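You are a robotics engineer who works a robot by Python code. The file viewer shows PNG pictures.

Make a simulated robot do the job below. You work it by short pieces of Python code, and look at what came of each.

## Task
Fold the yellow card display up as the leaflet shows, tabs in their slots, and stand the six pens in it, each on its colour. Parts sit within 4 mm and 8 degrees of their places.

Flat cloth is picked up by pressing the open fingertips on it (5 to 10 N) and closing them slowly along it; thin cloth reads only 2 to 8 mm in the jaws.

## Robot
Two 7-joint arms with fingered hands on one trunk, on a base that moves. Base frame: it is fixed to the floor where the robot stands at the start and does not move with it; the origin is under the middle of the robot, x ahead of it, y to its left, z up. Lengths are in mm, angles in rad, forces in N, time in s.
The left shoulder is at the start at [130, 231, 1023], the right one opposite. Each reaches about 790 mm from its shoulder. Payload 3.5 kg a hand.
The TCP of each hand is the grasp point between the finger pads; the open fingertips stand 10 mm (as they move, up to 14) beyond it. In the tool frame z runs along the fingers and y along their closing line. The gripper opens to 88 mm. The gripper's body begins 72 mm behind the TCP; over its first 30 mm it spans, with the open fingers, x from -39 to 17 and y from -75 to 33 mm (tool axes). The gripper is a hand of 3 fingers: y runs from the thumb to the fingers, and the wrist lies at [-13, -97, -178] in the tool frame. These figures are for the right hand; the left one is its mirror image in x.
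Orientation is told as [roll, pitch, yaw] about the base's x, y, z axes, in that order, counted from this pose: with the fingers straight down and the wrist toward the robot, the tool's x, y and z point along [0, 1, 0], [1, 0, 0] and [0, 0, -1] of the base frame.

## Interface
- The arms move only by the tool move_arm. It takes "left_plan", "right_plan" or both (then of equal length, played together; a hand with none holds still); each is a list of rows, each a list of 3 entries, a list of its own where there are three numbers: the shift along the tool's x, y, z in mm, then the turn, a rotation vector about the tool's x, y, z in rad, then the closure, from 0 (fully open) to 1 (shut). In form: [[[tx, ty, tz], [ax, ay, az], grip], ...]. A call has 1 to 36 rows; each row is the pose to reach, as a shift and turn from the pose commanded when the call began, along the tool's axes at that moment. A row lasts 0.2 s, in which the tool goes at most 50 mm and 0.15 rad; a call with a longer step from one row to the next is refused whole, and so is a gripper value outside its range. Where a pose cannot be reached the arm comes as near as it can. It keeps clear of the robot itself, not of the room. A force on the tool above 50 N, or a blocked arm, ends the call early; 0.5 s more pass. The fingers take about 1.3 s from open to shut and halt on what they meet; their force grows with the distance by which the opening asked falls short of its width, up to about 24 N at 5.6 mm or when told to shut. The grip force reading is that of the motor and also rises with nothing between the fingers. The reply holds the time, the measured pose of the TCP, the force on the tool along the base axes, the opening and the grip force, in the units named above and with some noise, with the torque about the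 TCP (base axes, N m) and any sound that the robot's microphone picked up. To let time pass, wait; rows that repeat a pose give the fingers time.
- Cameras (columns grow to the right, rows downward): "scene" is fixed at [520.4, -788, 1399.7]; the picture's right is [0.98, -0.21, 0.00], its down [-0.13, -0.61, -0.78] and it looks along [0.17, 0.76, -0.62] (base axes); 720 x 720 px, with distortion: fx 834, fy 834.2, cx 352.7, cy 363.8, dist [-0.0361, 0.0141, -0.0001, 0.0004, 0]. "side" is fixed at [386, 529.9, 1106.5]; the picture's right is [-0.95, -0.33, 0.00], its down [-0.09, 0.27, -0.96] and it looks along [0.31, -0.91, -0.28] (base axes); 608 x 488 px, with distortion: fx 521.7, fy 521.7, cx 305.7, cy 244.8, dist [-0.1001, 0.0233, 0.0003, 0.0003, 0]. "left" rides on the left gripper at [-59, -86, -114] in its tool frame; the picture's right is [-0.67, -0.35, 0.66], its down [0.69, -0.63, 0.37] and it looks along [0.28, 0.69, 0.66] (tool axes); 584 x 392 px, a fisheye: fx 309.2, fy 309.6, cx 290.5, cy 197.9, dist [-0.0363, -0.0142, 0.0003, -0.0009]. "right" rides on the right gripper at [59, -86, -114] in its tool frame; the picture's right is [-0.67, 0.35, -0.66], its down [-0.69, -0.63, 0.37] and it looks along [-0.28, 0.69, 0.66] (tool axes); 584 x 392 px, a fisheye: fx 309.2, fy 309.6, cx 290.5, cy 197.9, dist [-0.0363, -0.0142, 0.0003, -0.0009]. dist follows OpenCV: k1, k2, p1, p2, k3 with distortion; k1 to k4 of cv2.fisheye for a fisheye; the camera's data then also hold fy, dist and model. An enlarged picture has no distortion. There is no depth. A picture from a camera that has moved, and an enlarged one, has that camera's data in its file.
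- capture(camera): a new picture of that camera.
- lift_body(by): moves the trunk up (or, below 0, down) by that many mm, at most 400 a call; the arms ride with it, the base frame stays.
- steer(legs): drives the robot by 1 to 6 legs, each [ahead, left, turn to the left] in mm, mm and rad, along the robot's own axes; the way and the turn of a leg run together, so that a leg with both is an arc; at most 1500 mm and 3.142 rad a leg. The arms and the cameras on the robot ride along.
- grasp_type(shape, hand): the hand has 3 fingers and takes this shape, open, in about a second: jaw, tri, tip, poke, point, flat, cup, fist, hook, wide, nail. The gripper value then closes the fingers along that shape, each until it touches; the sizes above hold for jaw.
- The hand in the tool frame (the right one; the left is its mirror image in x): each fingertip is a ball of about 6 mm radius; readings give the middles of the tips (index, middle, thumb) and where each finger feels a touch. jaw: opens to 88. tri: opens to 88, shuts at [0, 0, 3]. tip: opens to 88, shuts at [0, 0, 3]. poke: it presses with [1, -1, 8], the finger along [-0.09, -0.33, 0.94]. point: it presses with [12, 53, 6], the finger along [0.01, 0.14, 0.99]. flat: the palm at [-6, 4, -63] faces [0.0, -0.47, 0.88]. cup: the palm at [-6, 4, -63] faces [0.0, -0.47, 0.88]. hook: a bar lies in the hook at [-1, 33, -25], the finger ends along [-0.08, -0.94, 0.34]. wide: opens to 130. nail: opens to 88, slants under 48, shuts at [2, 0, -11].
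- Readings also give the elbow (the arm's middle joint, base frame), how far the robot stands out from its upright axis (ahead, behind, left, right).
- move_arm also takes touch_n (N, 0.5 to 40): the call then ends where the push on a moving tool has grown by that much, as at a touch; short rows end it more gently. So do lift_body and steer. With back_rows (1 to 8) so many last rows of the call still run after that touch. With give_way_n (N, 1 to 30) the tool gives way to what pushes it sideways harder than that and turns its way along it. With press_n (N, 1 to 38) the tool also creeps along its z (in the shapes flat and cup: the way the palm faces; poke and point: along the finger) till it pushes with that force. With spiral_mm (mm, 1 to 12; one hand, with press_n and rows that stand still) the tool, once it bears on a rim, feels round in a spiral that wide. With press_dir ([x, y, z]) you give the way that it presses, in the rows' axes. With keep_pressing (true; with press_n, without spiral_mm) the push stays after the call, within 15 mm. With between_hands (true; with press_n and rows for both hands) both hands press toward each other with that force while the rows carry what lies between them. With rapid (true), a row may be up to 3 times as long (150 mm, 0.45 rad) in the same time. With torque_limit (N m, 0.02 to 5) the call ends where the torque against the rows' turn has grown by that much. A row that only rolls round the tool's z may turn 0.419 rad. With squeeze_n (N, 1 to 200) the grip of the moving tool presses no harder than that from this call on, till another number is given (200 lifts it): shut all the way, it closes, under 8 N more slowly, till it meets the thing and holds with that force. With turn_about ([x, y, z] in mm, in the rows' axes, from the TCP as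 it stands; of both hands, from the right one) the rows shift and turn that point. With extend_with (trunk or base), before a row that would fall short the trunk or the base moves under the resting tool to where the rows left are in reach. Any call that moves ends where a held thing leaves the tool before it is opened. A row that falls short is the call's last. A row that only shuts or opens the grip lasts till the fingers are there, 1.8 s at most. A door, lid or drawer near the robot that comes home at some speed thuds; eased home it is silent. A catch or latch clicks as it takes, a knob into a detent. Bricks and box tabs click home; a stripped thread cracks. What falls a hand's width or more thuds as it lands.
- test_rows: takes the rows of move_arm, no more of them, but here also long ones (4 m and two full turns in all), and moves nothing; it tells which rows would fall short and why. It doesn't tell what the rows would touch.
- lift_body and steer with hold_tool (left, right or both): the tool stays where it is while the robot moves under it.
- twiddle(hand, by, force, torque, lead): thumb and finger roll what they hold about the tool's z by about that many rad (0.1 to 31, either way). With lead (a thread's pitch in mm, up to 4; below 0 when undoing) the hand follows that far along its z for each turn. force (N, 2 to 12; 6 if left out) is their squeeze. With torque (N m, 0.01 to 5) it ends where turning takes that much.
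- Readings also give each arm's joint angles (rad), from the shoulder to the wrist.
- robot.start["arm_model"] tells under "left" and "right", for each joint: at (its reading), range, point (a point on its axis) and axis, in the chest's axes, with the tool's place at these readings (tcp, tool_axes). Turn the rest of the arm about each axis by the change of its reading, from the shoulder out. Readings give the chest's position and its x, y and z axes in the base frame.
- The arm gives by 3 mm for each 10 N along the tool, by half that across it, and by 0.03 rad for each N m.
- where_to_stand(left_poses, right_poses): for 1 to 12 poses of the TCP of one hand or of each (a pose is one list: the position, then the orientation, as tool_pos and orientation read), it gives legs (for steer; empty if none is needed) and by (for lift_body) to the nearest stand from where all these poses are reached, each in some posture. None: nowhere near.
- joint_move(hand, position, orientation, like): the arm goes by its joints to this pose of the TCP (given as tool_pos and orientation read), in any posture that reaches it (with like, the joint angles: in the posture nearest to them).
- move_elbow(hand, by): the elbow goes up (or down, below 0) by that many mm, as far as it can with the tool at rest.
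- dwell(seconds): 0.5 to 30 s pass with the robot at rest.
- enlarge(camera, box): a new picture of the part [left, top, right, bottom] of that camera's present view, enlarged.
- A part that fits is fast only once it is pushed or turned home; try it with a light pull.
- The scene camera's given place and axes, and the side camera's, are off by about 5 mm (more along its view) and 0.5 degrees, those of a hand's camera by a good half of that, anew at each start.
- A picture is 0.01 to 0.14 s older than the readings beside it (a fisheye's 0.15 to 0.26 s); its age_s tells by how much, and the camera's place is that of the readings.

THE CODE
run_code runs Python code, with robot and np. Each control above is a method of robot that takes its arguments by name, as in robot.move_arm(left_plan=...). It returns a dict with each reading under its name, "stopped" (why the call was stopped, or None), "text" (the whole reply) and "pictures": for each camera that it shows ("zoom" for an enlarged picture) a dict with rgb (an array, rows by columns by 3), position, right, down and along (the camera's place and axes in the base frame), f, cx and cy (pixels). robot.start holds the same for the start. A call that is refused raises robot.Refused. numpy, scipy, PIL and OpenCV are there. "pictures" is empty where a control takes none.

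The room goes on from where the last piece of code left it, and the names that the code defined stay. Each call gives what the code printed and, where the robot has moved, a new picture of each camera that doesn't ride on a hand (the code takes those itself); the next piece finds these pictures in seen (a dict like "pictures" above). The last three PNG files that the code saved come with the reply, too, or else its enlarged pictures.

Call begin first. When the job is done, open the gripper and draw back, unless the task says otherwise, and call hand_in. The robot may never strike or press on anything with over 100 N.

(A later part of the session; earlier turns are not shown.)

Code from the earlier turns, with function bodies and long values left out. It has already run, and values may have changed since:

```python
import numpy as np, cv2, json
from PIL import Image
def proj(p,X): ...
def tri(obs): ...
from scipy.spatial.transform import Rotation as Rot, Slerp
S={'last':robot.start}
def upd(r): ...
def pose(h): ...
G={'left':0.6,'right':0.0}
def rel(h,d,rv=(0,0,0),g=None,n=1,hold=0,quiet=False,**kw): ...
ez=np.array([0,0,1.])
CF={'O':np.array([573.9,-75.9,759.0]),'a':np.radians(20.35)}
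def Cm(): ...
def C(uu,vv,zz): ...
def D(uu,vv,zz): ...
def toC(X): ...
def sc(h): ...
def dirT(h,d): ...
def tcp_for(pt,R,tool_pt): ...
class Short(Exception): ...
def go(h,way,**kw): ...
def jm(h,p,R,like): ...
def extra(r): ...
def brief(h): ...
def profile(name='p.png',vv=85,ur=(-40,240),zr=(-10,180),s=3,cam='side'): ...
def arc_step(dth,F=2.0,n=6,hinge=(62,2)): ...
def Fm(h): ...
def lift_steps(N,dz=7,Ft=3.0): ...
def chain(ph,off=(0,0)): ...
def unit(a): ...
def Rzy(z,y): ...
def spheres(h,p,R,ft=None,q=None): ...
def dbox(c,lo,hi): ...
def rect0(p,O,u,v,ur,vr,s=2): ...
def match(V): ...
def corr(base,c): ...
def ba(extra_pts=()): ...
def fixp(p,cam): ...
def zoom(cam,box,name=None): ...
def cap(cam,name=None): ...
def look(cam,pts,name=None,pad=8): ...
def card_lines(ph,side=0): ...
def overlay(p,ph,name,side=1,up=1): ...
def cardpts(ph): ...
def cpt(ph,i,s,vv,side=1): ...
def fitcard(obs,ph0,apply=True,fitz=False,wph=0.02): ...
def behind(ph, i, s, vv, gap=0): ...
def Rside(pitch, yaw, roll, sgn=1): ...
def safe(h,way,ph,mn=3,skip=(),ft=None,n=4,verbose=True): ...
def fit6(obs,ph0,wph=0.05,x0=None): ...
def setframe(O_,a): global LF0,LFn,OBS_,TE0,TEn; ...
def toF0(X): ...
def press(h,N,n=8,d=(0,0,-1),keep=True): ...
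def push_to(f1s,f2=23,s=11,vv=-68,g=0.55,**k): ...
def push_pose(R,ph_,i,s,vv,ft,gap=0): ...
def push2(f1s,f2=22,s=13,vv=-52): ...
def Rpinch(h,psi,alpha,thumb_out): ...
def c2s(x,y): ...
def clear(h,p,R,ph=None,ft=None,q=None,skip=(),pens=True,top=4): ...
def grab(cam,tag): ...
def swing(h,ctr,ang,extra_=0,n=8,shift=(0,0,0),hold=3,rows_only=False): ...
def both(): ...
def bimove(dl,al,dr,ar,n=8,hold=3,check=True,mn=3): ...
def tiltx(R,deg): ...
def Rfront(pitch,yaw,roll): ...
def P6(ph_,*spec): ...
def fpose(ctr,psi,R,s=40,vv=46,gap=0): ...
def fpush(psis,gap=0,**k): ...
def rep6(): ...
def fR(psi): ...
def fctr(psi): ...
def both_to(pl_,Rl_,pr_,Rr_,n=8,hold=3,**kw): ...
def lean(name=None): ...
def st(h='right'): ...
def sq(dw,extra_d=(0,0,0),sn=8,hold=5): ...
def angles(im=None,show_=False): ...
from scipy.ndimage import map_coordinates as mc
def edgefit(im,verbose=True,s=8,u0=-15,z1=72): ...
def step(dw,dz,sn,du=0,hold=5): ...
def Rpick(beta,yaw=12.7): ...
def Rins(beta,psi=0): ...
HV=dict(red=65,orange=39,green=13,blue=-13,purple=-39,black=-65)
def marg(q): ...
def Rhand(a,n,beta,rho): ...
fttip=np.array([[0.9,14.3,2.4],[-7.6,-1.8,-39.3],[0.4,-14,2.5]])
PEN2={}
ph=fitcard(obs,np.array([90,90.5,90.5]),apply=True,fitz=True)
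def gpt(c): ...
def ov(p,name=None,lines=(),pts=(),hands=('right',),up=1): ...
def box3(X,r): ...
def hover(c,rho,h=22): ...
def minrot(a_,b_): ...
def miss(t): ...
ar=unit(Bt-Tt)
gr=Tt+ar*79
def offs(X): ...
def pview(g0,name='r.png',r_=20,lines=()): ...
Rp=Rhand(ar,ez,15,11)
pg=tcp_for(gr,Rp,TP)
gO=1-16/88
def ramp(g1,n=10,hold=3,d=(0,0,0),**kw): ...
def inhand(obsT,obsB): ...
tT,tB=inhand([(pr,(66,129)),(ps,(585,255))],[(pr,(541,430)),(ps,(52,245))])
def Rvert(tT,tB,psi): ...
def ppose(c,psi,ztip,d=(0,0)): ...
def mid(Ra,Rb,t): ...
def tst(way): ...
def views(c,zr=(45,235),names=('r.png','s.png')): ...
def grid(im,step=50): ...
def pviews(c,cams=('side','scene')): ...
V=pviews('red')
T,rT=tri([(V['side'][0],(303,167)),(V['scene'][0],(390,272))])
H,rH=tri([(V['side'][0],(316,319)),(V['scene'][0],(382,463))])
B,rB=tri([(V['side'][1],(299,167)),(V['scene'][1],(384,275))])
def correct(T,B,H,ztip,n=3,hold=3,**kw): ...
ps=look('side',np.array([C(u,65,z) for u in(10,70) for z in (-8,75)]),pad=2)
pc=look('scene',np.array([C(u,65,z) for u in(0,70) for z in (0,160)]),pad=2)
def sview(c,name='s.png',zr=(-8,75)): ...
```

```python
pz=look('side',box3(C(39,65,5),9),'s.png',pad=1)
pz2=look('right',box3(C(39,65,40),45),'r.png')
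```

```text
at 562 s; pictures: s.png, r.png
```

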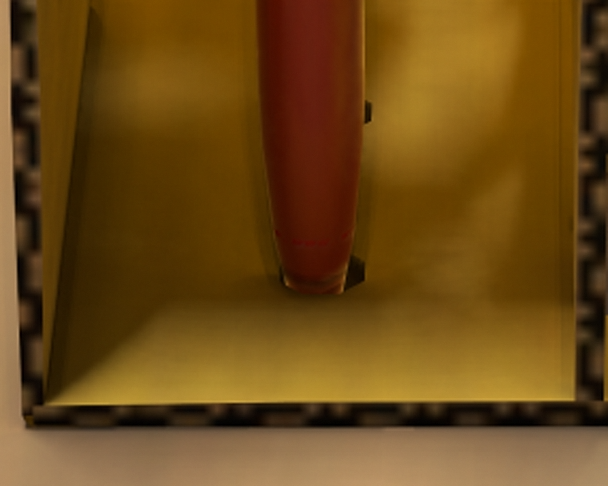

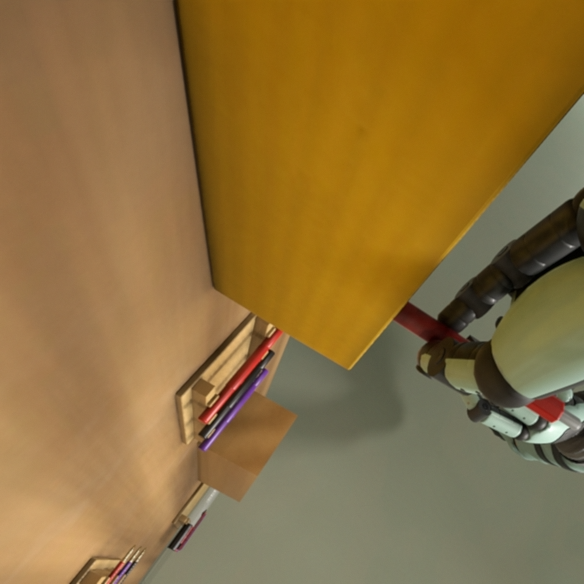

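```python
r=ramp(1-22/88,n=8,hold=2)
p,R=pose('right')
r=rel('right',-R[:,2]*30+np.array([0,0,12]),n=4,hold=1,quiet=True); brief('right')
p,R=pose('right')
way=[(p+D(0,-40,70),R,G['right']),(C(40,-130,170),Rvert(tT,tB,45),G['right'])]
print(safe('right',way,ph,ft=fttip),tst(way))
go('right',way,hold=3,quiet=True); sc('right')
ps=look('side',np.array([C(u,65,z) for u in(0,70) for z in (-8,155)]),pad=2); ov(ps,'s.png',lines=[(C(39,65,0),C(39,65,146))],hands=());
pc=look('scene',np.array([C(u,65,z) for u in(0,70) for z in (0,160)]),pad=2); ov(pc,'c.png',lines=[(C(39,65,0),C(39,65,146))],hands=());
```

```text
t 564.6 gf 0.0 r tcp [40.17 64.32 85.58] tip0 [24.06 68.64 85.74] F [0.   0.03 0.05] w 22.6 touch None press None
    [-0.3, 16.5, 2.4] [-0.5, -16.9, 2.9]
r tcp [ 35.78  33.56 103.18] tip0 [ 19.68  37.92 103.32] F [-0.43  1.21 -0.8 ] w 22.6 touch None press None
worst ('camera/p1', 43.0) q [ 0.55  0.29  0.22  1.73  2.36 -2.06 -1.71]
True every row is in reach
right tcp [  40.68 -128.22  169.48] tips [[30.8, -114.8, 169.8], [16.8, -156.9, 185.5], [54.6, -138.2, 168.6]] F [ 0.01 -0.18 -0.05] q [0.527, 0.478, 0.044, 1.747, 2.374, -1.768, -1.881] elb [-276.79 -328.79  112.38]
at 569 s; pictures: scene, side, s.png, c.png
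```

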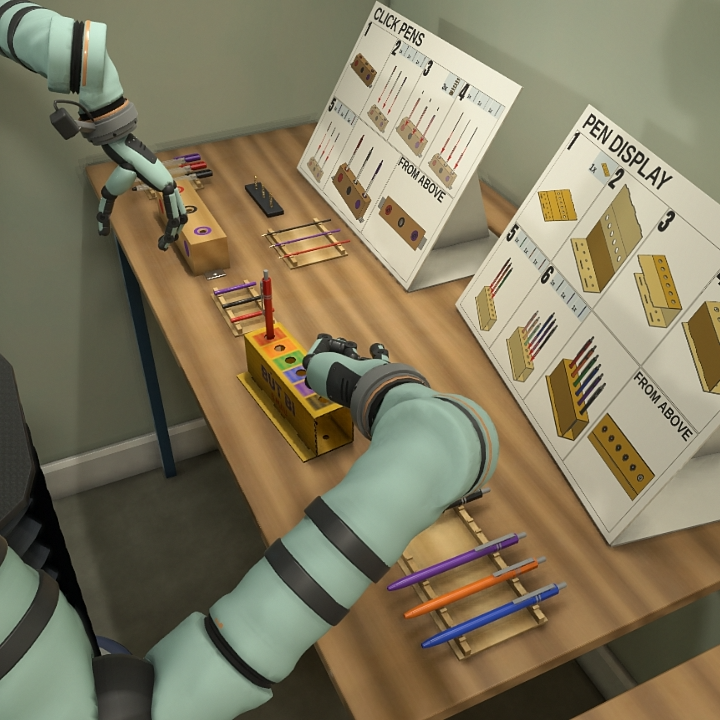

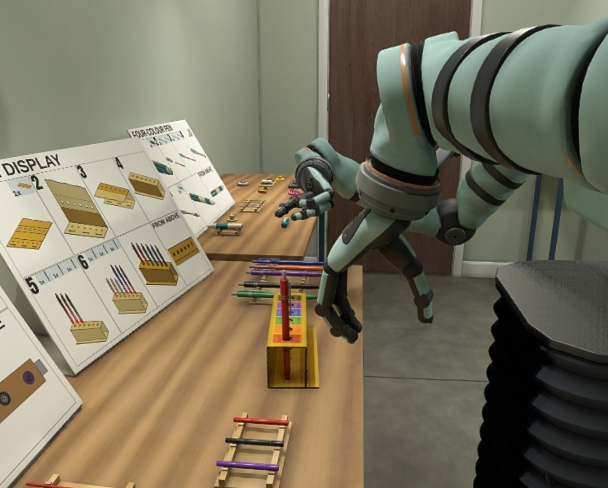

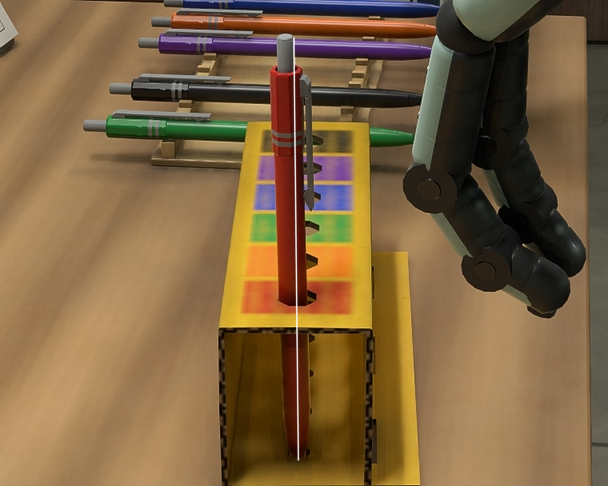

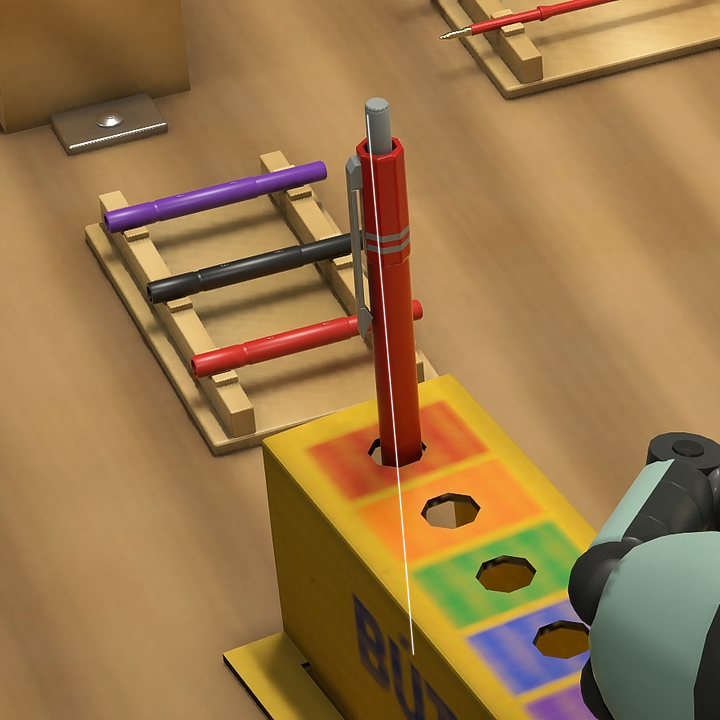

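```python
def topick(c,rho):
    global gr,ar,pg,Rp
    gr,ar=gpt(c); gr=gr-ar*1.0; Rp=Rhand(ar,ez,15,rho); pg=tcp_for(gr,Rp,[0.5,-0.5,4.0]); g=1-22/88
    p,R=pose('right')
    way=[(C(50,-210,150),mid(R,Rp,0.5),g),(pg+[0,0,90],Rp,g),(pg+[0,0,23],Rp,g)]
    ok=safe('right',way[:2],ph,ft=fttip,n=5); t=tst(way+[(pg,Rp,g)]); print(t)
    if not ok or 'short' in t: return False
    go('right',way,hold=1,quiet=True); r=rel('right',(0,0,0),g=gO,hold=3,quiet=True); sc('right'); brief('right'); return True
def nb(c): return [PEN2[k] for k in LEFT]
LEFT=['orange','green','blue','purple','black']
if topick('orange',4):
    print(offs(gr+[0,0,23]))
    pr=pview(gr+[0,0,8],lines=nb('orange'),r_=30)
    ps=look('side',box3(gr+[0,0,10],35)); ov(ps,'s.png',lines=[PEN2['orange']]);
```

```text
worst ('thumbtip/pens', 76.0) q [ 1.11  0.92 -0.63  0.9   2.66 -2.18 -0.57]
every row is in reach
right tcp [  58.55 -318.61   44.48] tips [[59.3, -303.9, 42.5], [74.3, -326.0, 81.2], [56.3, -332.8, 41.0]] F [-0.13  0.01 -0.13] q [1.049, 0.841, -0.634, 0.794, 2.536, -2.082, -0.747] elb [-180.47 -380.72  248.78]
r tcp [  58.55 -318.61   44.48] tip0 [  59.27 -303.93   42.53] F [-0.13  0.01 -0.13] w 15.3 touch None press None
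[-0.5  1.2  4.1]
at 574 s; pictures: scene, side, r.png, s.png
```

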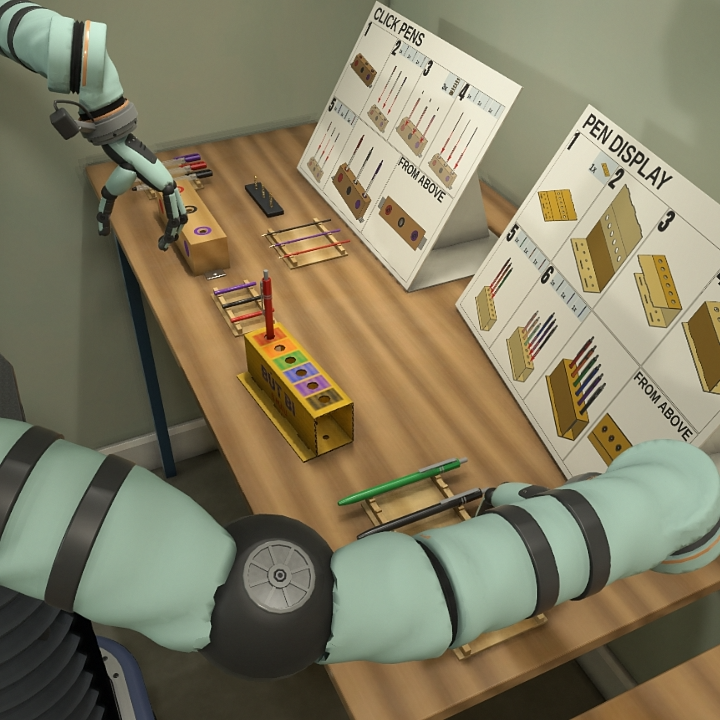

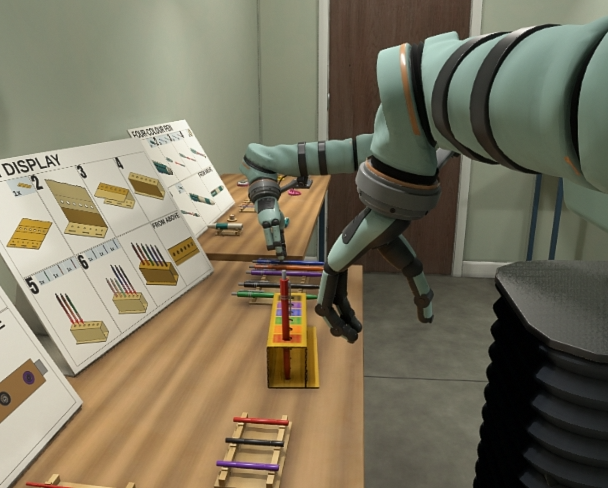

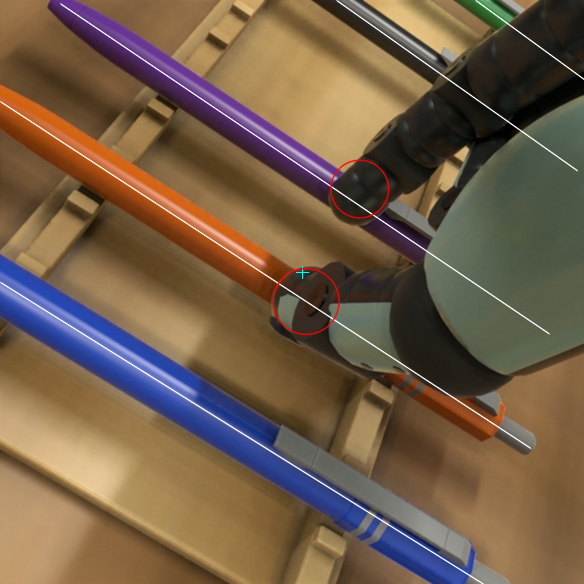

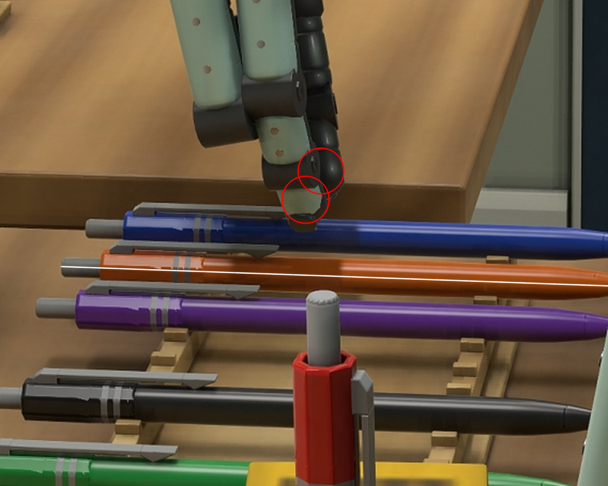

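```python
def lower_on(c,dy=0.0,dz=0.0):
    p,R=pose('right'); o=R.T@(gr-p)
    r=rel('right',R[:,1]*dy+np.array([0,0,-23+dz]),n=6,hold=4,touch_n=1.5,quiet=True); brief('right'); print('pen in tool',offs(gr),r['right_fingertips'][0],r['right_fingertips'][2])
    pr=pview(gr,lines=nb(c),r_=22)
    ps=look('side',box3(gr+[0,0,10],35)); ov(ps,'s.png',lines=[PEN2[c]]); return pr
pr=lower_on('orange',dy=1.2)
```

```text
r tcp [  59.82 -317.68   22.78] tip0 [  60.54 -302.99   20.83] F [0.13 0.2  0.13] w 15.4 touch None press None
pen in tool [0.3 0.1 5.6] [0.2, 14.5, 3.1] [-0.1, -14.6, 2.5]
at 577 s; pictures: scene, side, r.png, s.png
```

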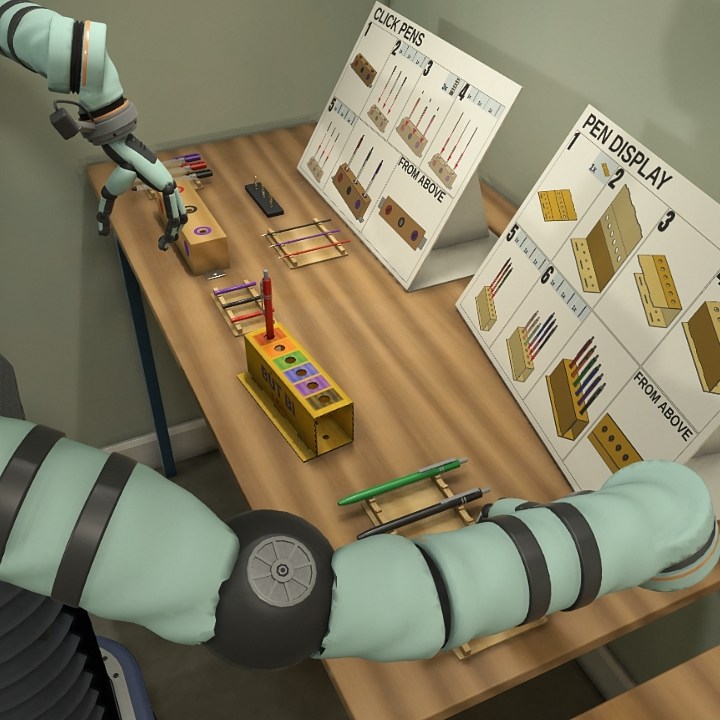

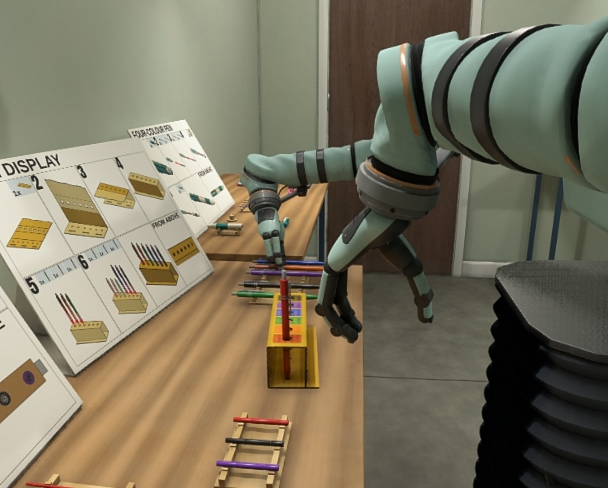

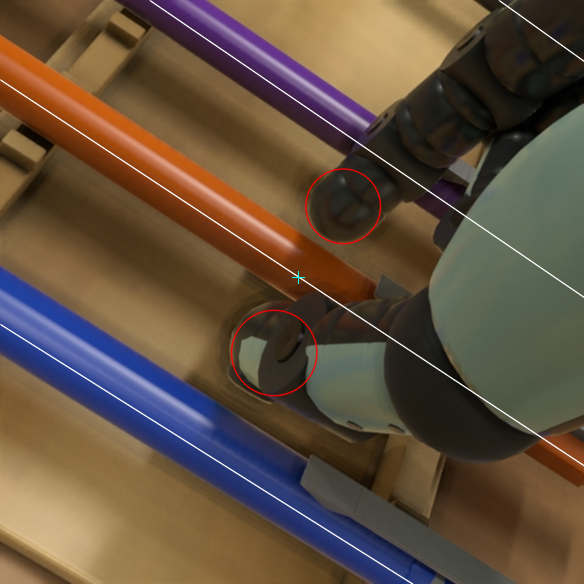

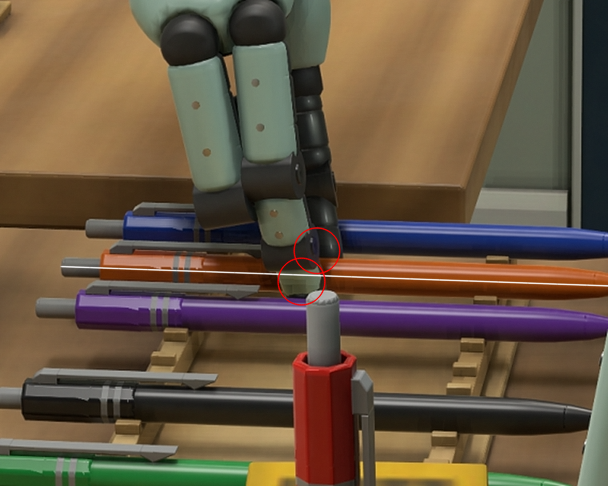

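```python
def pmask(rgb,c):
    hsv=cv2.cvtColor(cv2.GaussianBlur(np.ascontiguousarray(rgb),(0,0),1.0),cv2.COLOR_RGB2HSV).astype(float); h,s,v=hsv[...,0]*2,hsv[...,1]/255,hsv[...,2]/255
    if c=='red': return ((h<14)|(h>340))&(s>.55)&(v>.15)
    if c=='orange': return (h>8)&(h<30)&(s>.80)&(v>.3)
    if c=='green': return (h>85)&(h<160)&(s>.4)
    if c=='blue': return (h>205)&(h<250)&(s>.4)
    if c=='purple': return (h>255)&(h<320)&(s>.35)
    if c=='black': return (v<.2)|((s<.25)&(v<.5))
def axisrays(p,c,X0,X1,n=8,half=9):
    m=pmask(p['rgb'],c).astype(np.float32); out=[]; ws=[]
    for t in np.linspace(0,1,n):
        X=X0+(X1-X0)*t; nn=unit(np.cross(X1-X0,X-p['position'])); ss=np.arange(-half,half+.01,0.1)
        uv=proj(p,X+ss[:,None]*nn)
        if uv.min()<1 or uv[:,0].max()>m.shape[1]-2 or uv[:,1].max()>m.shape[0]-2: continue
        val=mc(m,[uv[:,1],uv[:,0]],order=1)>.5; i=np.nonzero(val)[0]
        if len(i)<20: continue
        w=ss[i[-1]]-ss[i[0]]
        if not 7.5<w<11.5: continue
        ws.append(w); out.append(X+nn*(ss[i[-1]]+ss[i[0]])/2)
    return np.array(out),ws
def depth(pr,c,y0=-0.3):
    P_,ws=axisrays(pr,c,gr-ar*14,gr-ar*48)
    if len(P_)<3: print('no fit',ws); return None
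    o=pr['position']; dirs=np.array([unit(X-o) for X in P_]); nrm_=np.linalg.svd(dirs)[2][-1]
    p,R=pose('right'); nt=R.T@nrm_; ot=R.T@(o-p); z=ot[2]-(nt[0]*(0.5-ot[0])+nt[1]*(y0-ot[1]))/nt[2]
    print('n',len(P_),'w %.1f'%np.mean(ws),'pen depth z=%.1f if centred (dz/dy %.2f)'%(z,-nt[1]/nt[2])); return z
depth(pr,'orange')
```

```text
n 7 w 8.4 pen depth z=2.7 if centred (dz/dy 1.51)
at 577 s; pictures: none, as the robot has not moved
```

```python
def touchinfo():
    r=S['last']; k=[k for k in r if k.startswith('right') and 'touch' in k]; return r[k[0]] if k else None
def closelift(c):
    r=ramp(1-8/88,n=10,squeeze_n=4)
    t=touchinfo(); pr=look('right',box3(gr,22)); z=depth(pr,c,y0=(r['right_fingertips'][0][1]+r['right_fingertips'][2][1])/2)
    if t is None or t[0] is None or t[2] is None or r['right_grip_width']<8.3 or abs((t[0][2]+t[2][2])/2-2.8)>1.6:
        ov(pr,'r.png'); print('NOT LIFTING'); return None
    r=rel('right',(0,0,12),n=4,hold=1,quiet=True)
    r=rel('right',(0,0,23),n=3,hold=5,quiet=True); brief('right'); print(r['right_grasp_force'])
    p,R=pose('right'); gc=p+R@np.array([0.5,0,2.5])
    pr=look('right',np.array([gc-ar*88,gc+ar*72,gc+[0,0,20],gc-[0,0,15]])); ov(pr,'r.png',hands=())
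    ps=look('side',np.array([gc-ar*88,gc+ar*72,gc+[0,0,40],gc-[0,0,40]]),pad=3); ov(ps,'s.png',hands=())
    print('pred',proj(pr,np.array([gc-ar*80,gc+ar*66])).round(),proj(ps,np.array([gc-ar*80,gc+ar*66])).round())
    return pr,ps
out=closelift('orange')
```

```text
t 579.4 gf 0.0 r tcp [  59.76 -317.55   22.78] tip0 [  59.73 -307.75   19.81] F [ 0.02 -0.02  0.11] w 7.5 touch None press None
    [0.2, 9.5, 3.8] [0.4, -11.2, 2.7]
n 7 w 8.4 pen depth z=1.8 if centred (dz/dy 1.51)
NOT LIFTING
at 579 s; pictures: scene, side, r.png
```

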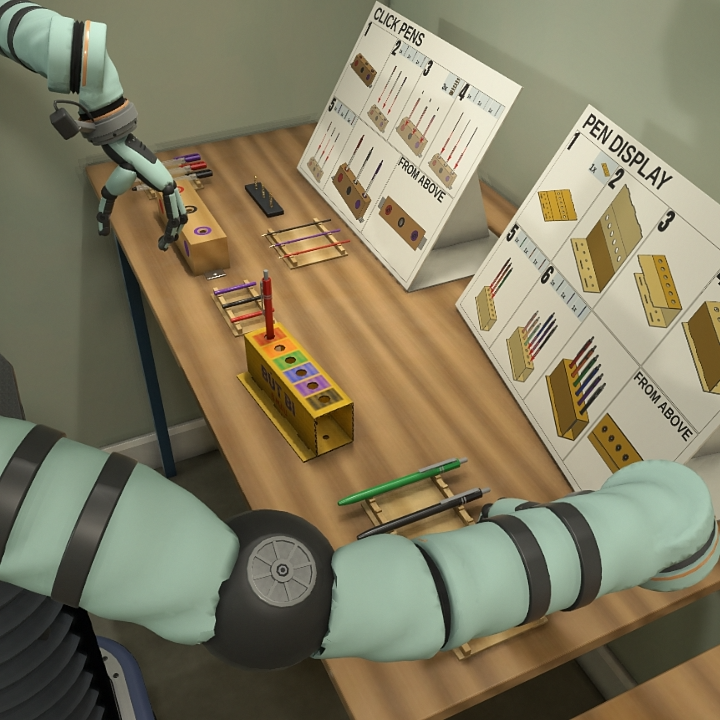

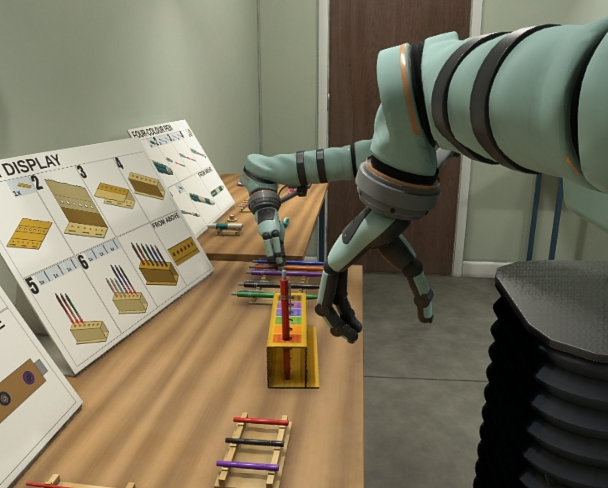

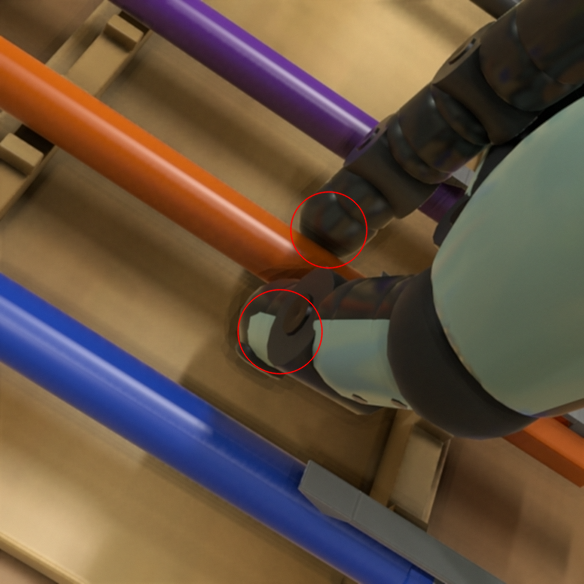

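```python
def closelift(c,w=4.5,n=14,lift=True):
    r=ramp(1-w/88,n=n,hold=4,squeeze_n=4)
    t=touchinfo(); pr=look('right',box3(gr,22))
    y0=(t[0][1]+t[2][1])/2 if t and t[0] and t[2] else -0.5
    z=depth(pr,c,y0=y0)
    if t is None or t[0] is None or t[2] is None or r['right_grip_width']<6.3 or abs((t[0][2]+t[2][2])/2-2.8)>1.6 or not lift:
        ov(pr,'r.png'); print('NOT LIFTING'); return None
    return liftpen()
def liftpen():
    r=rel('right',(0,0,12),n=4,hold=1,quiet=True)
    r=rel('right',(0,0,23),n=3,hold=5,quiet=True); brief('right'); print(r['right_grasp_force'])
    p,R=pose('right'); gc=p+R@np.array([0.5,0,2.5])
    pr=look('right',np.array([gc-ar*88,gc+ar*72,gc+[0,0,20],gc-[0,0,15]])); ov(pr,'r.png',hands=())
    ps=look('side',np.array([gc-ar*88,gc+ar*72,gc+[0,0,40],gc-[0,0,40]]),pad=3); ov(ps,'s.png',hands=())
    print('pred',proj(pr,np.array([gc-ar*80,gc+ar*66])).round(),proj(ps,np.array([gc-ar*80,gc+ar*66])).round())
    return pr,ps
out=closelift('orange',n=5)
```

```text
t 581.7 gf 3.6 r tcp [  59.76 -317.55   22.68] tip0 [  59.01 -307.91   20.19] F [ 0.28 -0.26  0.09] w 6.7 touch [[-0.2, 5.3, 4.1], None, [0.5, -3.3, 2.9]] press None
    [1.0, 9.3, 3.5] [-0.2, -8.9, 2.1]
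n 7 w 8.4 pen depth z=4.1 if centred (dz/dy 1.54)
r tcp [  57.2  -317.93   59.48] tip0 [  56.43 -308.29   56.99] F [-0.1   0.04 -0.04] w 6.1 touch [[0.5, 4.7, 4.1], None, [-0.1, -4.6, 4.4]] press None
3.8
pred [[ 75. 128.]
 [548. 444.]] [[560. 257.]
 [ 46. 240.]]
at 585 s; pictures: scene, side, r.png, s.png
```

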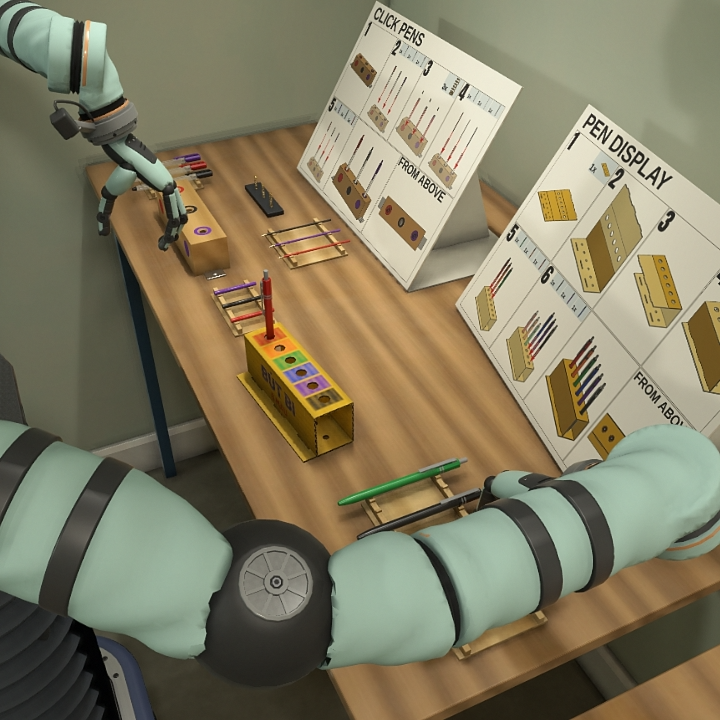

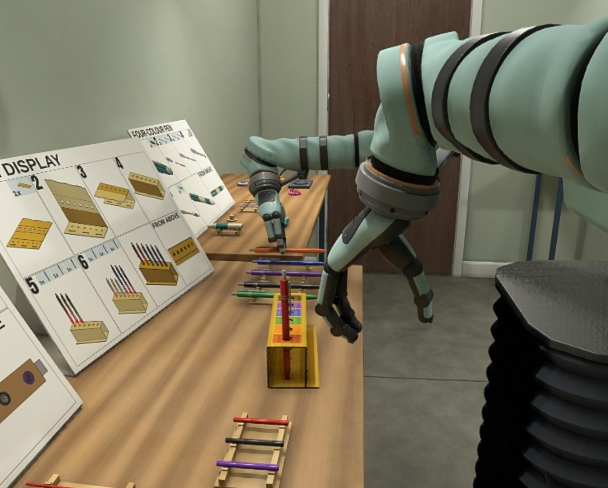

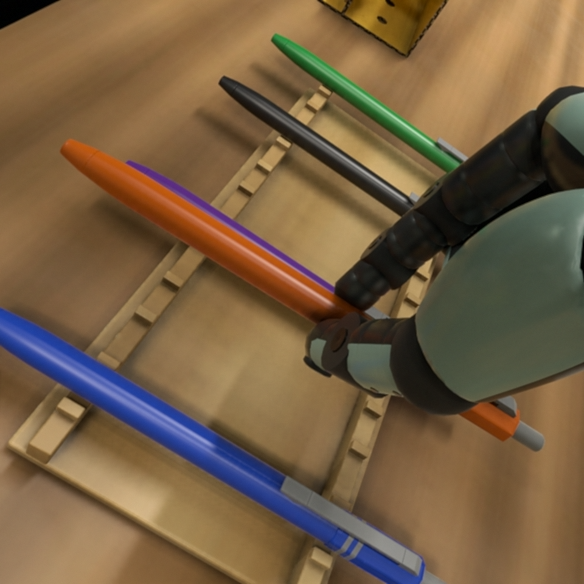

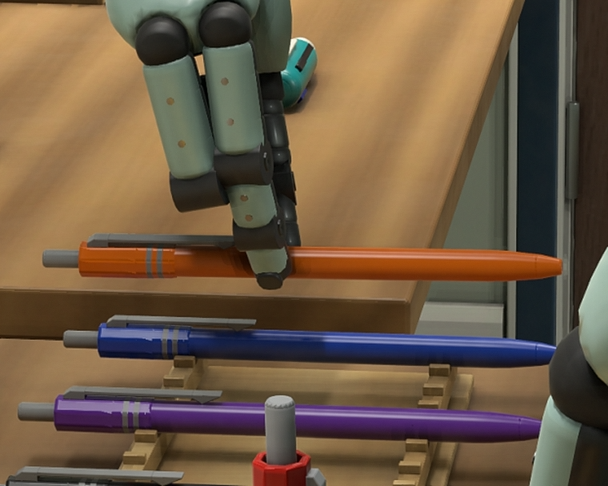

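```python
pr,ps=out
gr0=gr.copy(); p,R=pose('right'); gr=p+R@np.array([0.5,0,4])
def dep():
    t=touchinfo(); z=depth(look('right',box3(gr,22)),'orange',y0=0); return z
dep()
for i in range(2):
    r=upd(robot.dwell(seconds=3)); brief('right'); dep()
gr=gr0
```

```text
n 7 w 8.2 pen depth z=7.7 if centred (dz/dy 1.55)
r tcp [  57.2  -317.93   59.48] tip0 [  56.43 -308.29   56.99] F [-0.17  0.07 -0.09] w 6.1 touch [[0.0, 5.9, 4.1], None, [-0.7, -5.6, 3.6]] press None
n 7 w 8.2 pen depth z=7.5 if centred (dz/dy 1.56)
r tcp [  57.2  -317.93   59.48] tip0 [  56.43 -308.29   56.99] F [-0.02 -0.03 -0.12] w 6.1 touch [[-0.1, 4.9, 4.0], None, [0.2, -5.4, 4.8]] press None
n 7 w 8.2 pen depth z=7.6 if centred (dz/dy 1.55)
at 591 s; pictures: scene, side, 827_zoom.png, 830_zoom.png, 833_zoom.png
```

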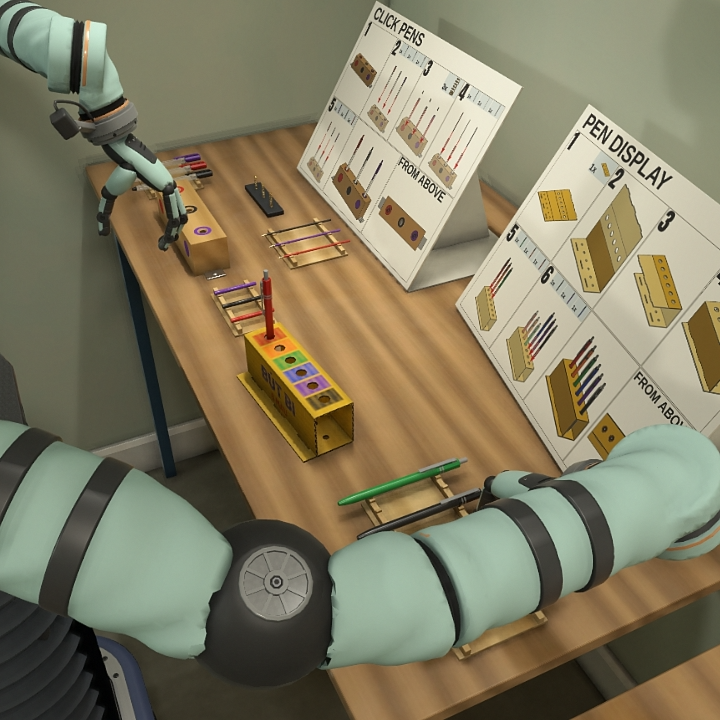

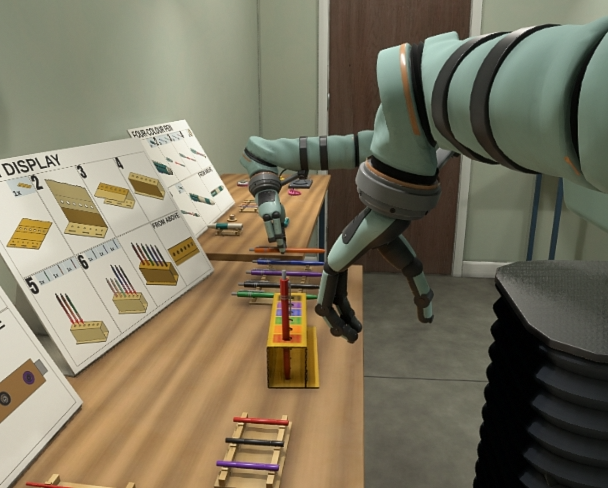

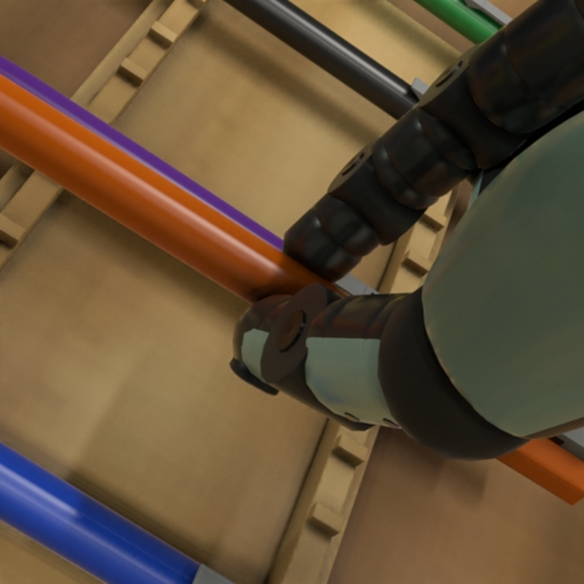

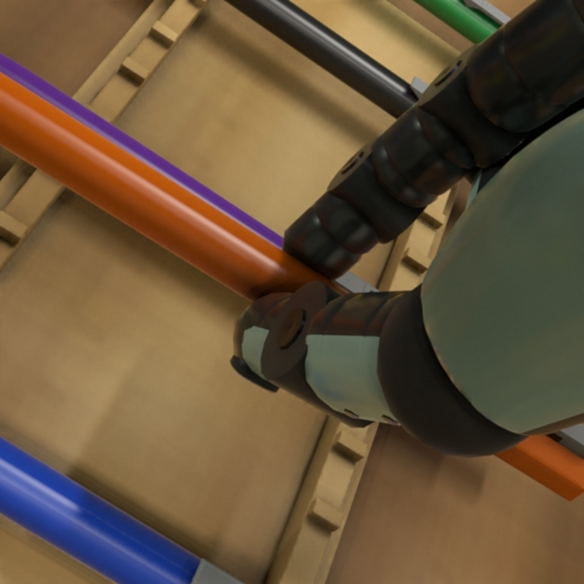

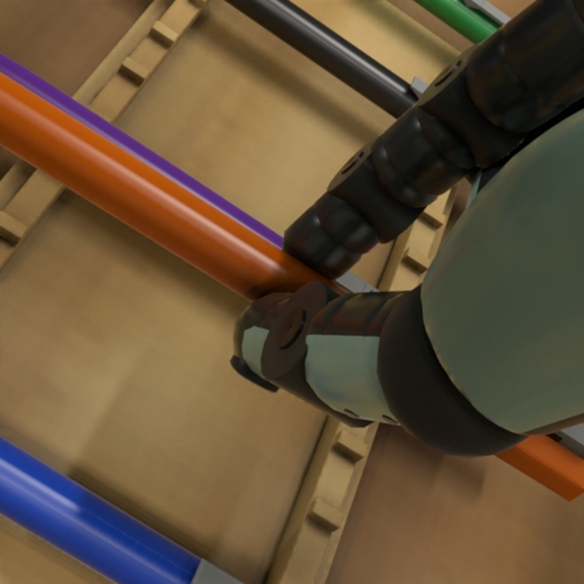

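```python
tT,tB=inhand([(pr,(66,146)),(ps,(563,266))],[(pr,(540,442)),(ps,(43,259))])
PLACED=['red']
def pclear(p,R,w=10,tTB=None):
    """least gap between the hand (tip shape) or the held pen and the standing pens"""
    e=(w-10)/2; P_=[]
    def seg(a_,b_,r_,n=6):
        for t in np.linspace(0,1,n): P_.append((np.array(a_)*(1-t)+np.array(b_)*t,r_))
    seg((0.5,11+e,2.5),(1.5,20+e*.8,-6),6.2); seg((1.5,20+e*.8,-6),(4,27.5+e*.5,-25),6.5); seg((4,27.5,-25),(8,26,-65),8)
    seg((0,-11-e,2.5),(0,-20-e*.8,-11.5),6.5); seg((0,-20-e*.8,-11.5),(0,-27,-38),8); seg((0,-27,-38),(0,-24,-70),13)
    seg((-9,26,-65),(-9,26,-28),8); seg((-9,26,-28),(-8,3,-26),7)
    if tTB is not None: seg(tTB[0],tTB[1],5,30)
    best=(1e9,)
    for c in PLACED:
        for x,r_ in P_:
            X=toC(p+R@x)
            for (u0,z0,z1,rr,nm) in ((39,0,134,5,'body'),(39,134,145,3,'button'),(31.5,96,133,2.2,'clip')):
                d=np.sqrt((X[0]-u0)**2+(X[1]-HV[c])**2+(X[2]-np.clip(X[2],z0,z1))**2)-rr-r_
                if d<best[0]: best=(round(d,1),c,nm,x.round(0).tolist())
    return best
def pathclear(way,w=10,held=True,n=8):
    p0,R0_=pose('right'); best=(1e9,)
    for p1,R1,*_ in way:
        for t in np.linspace(0,1,n+1)[1:]:
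            b=pclear(p0+(p1-p0)*t,mid(R0_,R1,t),w,(tT,tB) if held else None)
            if b[0]<best[0]: best=b
        p0,R0_=p1,R1
    return best
def tohole(c,psi=28):
    p,R=pose('right'); g=G['right']; pI,RI=ppose(c,psi,76)
    way=[(p+[0,0,70],R,g),(C(40,min(-110,HV[c]-70),170),RI,g),(pI+D(0,-25,4),RI,g),(pI,RI,g)]
    ok=safe('right',way,ph,ft=fttip,n=6); t=tst(way+[(pI-[0,0,76],RI,g)]); pc=pathclear(way); print(t,pc,'down:',pathclear(way+[(pI-[0,0,76],RI,g)]))
    print('bottom',clear('right',pI-[0,0,76],RI,ph,ft=fttip))
    if not ok or 'short' in t or pc[0]<3: return False
    go('right',way,vmax=25,wmax=0.1,hold=4,quiet=True); sc('right'); brief('right'); return True
for psi in (8,12,16,20,28): print(psi,pclear(*ppose('orange',psi,0)),pclear(*ppose('orange',psi,0),w=15),pclear(*ppose('orange',psi,30)))
if tohole('orange'):
    V=pviews('orange')
```

```text
tip [76.8 -3.3 26.7] [0.4, 0.4] btn [-65.2   2.5 -10. ] [0.2, 0.2] len 146.8 axis [-0.97  0.04 -0.25]
8 (np.float64(4.5), 'red', 'body', [1.0, 15.0, -1.0]) (np.float64(2.9), 'red', 'body', [1.0, 15.0, 1.0]) (np.float64(2.3), 'red', 'clip', [2.0, 20.0, -6.0])
12 (np.float64(5.6), 'red', 'body', [1.0, 15.0, -1.0]) (np.float64(3.9), 'red', 'body', [1.0, 15.0, 1.0]) (np.float64(3.9), 'red', 'clip', [2.0, 20.0, -6.0])
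16 (np.float64(6.5), 'red', 'body', [1.0, 13.0, 1.0]) (np.float64(4.8), 'red', 'body', [0.0, 14.0, 2.0]) (np.float64(5.5), 'red', 'clip', [1.0, 16.0, -3.0])
20 (np.float64(7.4), 'red', 'body', [0.0, 11.0, 2.0]) (np.float64(5.7), 'red', 'body', [0.0, 14.0, 2.0]) (np.float64(6.8), 'red', 'clip', [1.0, 16.0, -3.0])
28 (np.float64(9.0), 'red', 'body', [0.0, 11.0, 2.0]) (np.float64(7.6), 'red', 'body', [0.0, 14.0, 2.0]) (np.float64(9.0), 'red', 'body', [0.0, 11.0, 2.0])
worst ('thumbtip/pens', 36.0) q [ 0.41  0.07 -0.25  2.03  1.45 -1.32 -1.72]
every row is in reach (np.float64(14.0), 'red', 'button', [0.0, 11.0, 2.0]) down: (np.float64(9.0), 'red', 'body', [0.0, 11.0, 2.0])
bottom [('thumbtip/p2', 15.0), ('indextip/p2', 16.0), ('index/p2', 17.0), ('index/p3', 17.0)]
right tcp [ 34.38  35.63 155.98] tips [[33.5, 44.0, 154.3], [-1.6, 12.4, 174.4], [41.4, 27.7, 154.6]] F [0.19 0.03 0.  ] q [0.456, 0.241, -0.365, 2.039, 1.431, -1.121, -1.691] elb [-295.95 -254.45   71.58]
r tcp [ 34.38  35.63 155.98] tip0 [ 33.5   44.05 154.33] F [0.19 0.03 0.  ] w 6.1 touch [[-0.2, 3.5, 4.3], None, [0.3, -4.9, 3.8]] press None
side (486, 608, 3) pred tip [308. 177.] btn [313. 159.] (+608)
scene (720, 720, 3) pred tip [373. 281.] btn [357. 271.] (+720)
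at 598 s; pictures: scene, side, side_v.png, scene_v.png
```

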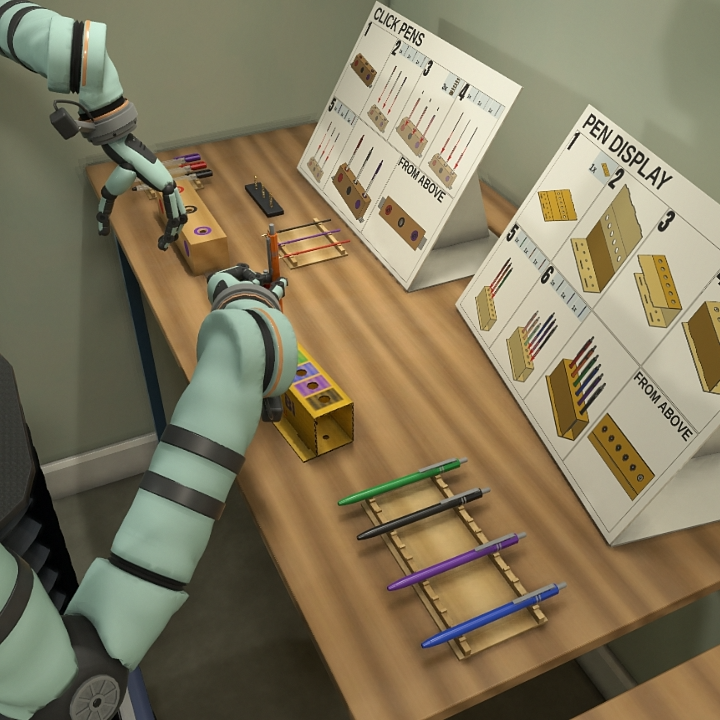

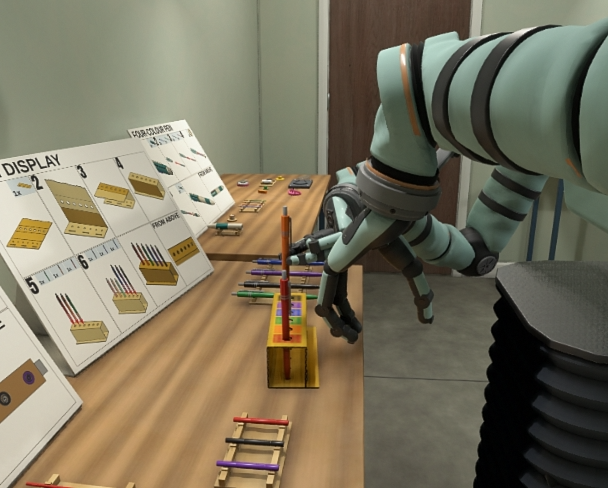

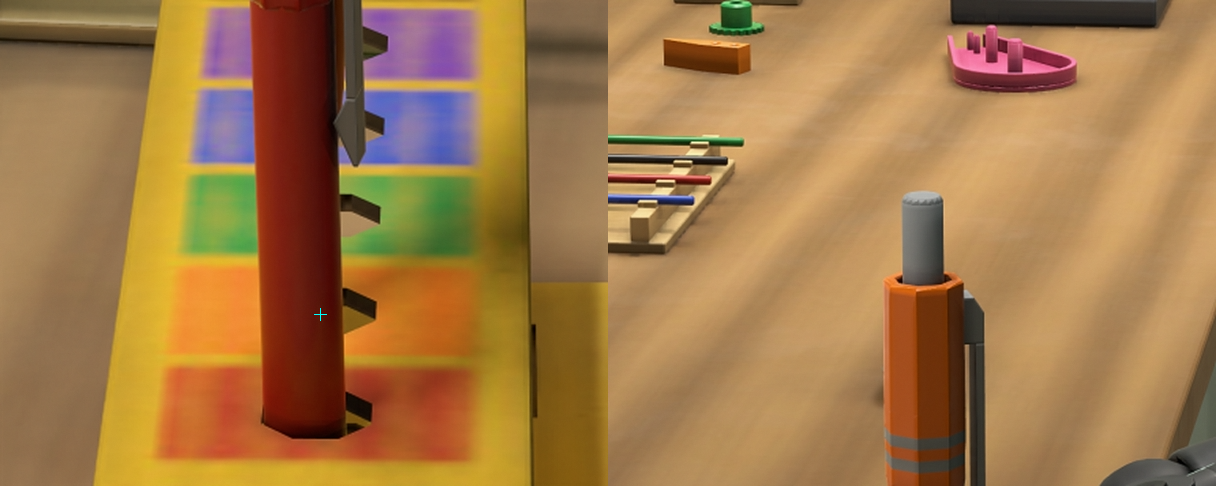

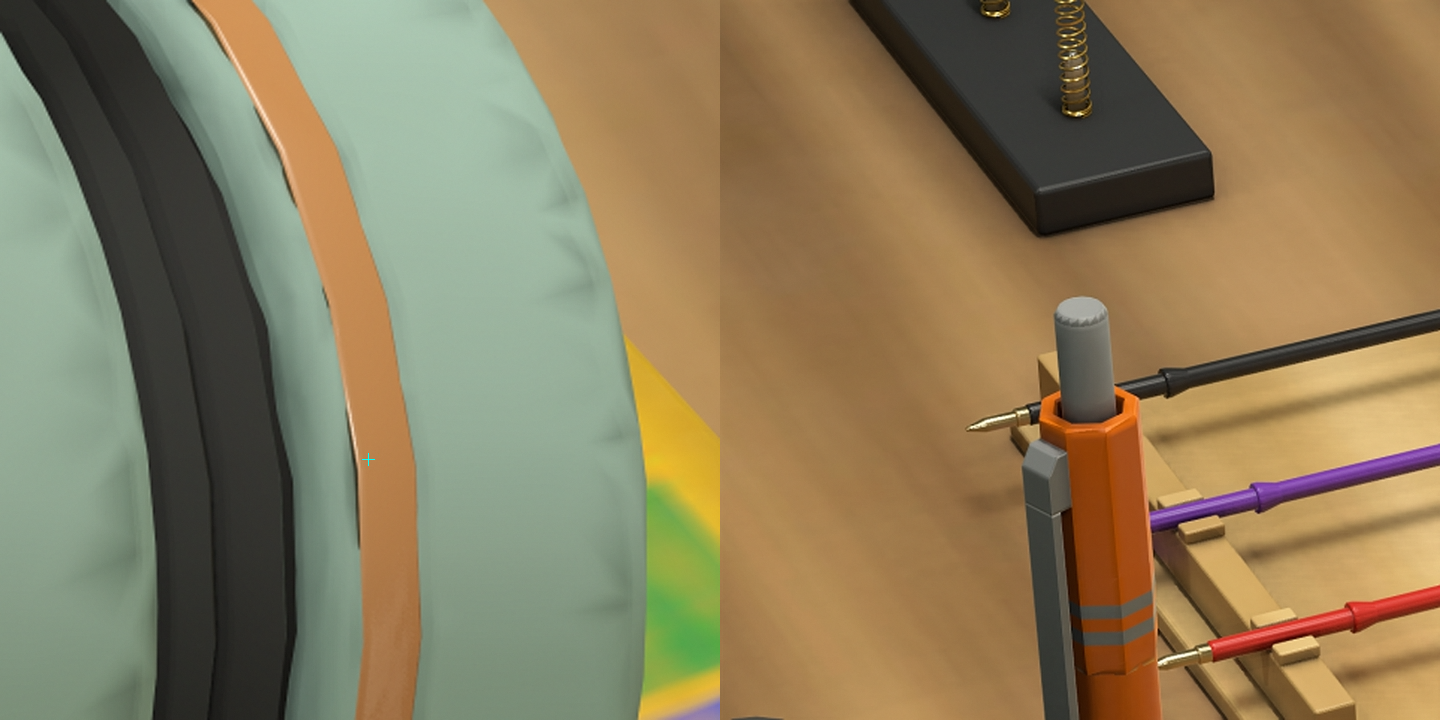

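```python
r=upd(robot.move_elbow(hand='right',by=100)); extra(r); sc('right'); brief('right')
r=upd(robot.dwell(seconds=0.6))
cap('left','l.png'); cap('right','r.png')
pl_=cap('left'); print(toC(pl_['position']),Cm().T@pl_['along']); sc('left')
```

```text
right tcp [ 34.86  36.1  154.38] tips [[34.0, 44.5, 152.7], [-1.1, 12.9, 172.8], [41.7, 29.5, 153.3]] F [-0.25  0.51 -0.4 ] q [0.768, 0.731, -0.836, 2.054, 1.243, -0.445, -1.464] elb [-228.22 -366.43  170.98]
r tcp [ 34.86  36.1  154.38] tip0 [ 33.99  44.52 152.73] F [-0.25  0.51 -0.4 ] w 5.2 touch [[-0.4, 4.0, 4.8], None, [-0.2, -4.8, 4.7]] press None
[-110.15  188.87  294.6 ] [ 0.44  0.03 -0.9 ]
left tcp [-56.57 215.1  151.68] tips [[-29.3, 199.0, 137.9], [-25.2, 212.1, 135.8], [-86.8, 226.5, 162.0]] F [0.28 0.1  0.25] q [1.012, 1.415, -0.794, 2.435, 1.826, -1.581, 1.546] elb [-159.25  533.54  351.68]
at 599 s; pictures: scene, side, l.png, r.png
```

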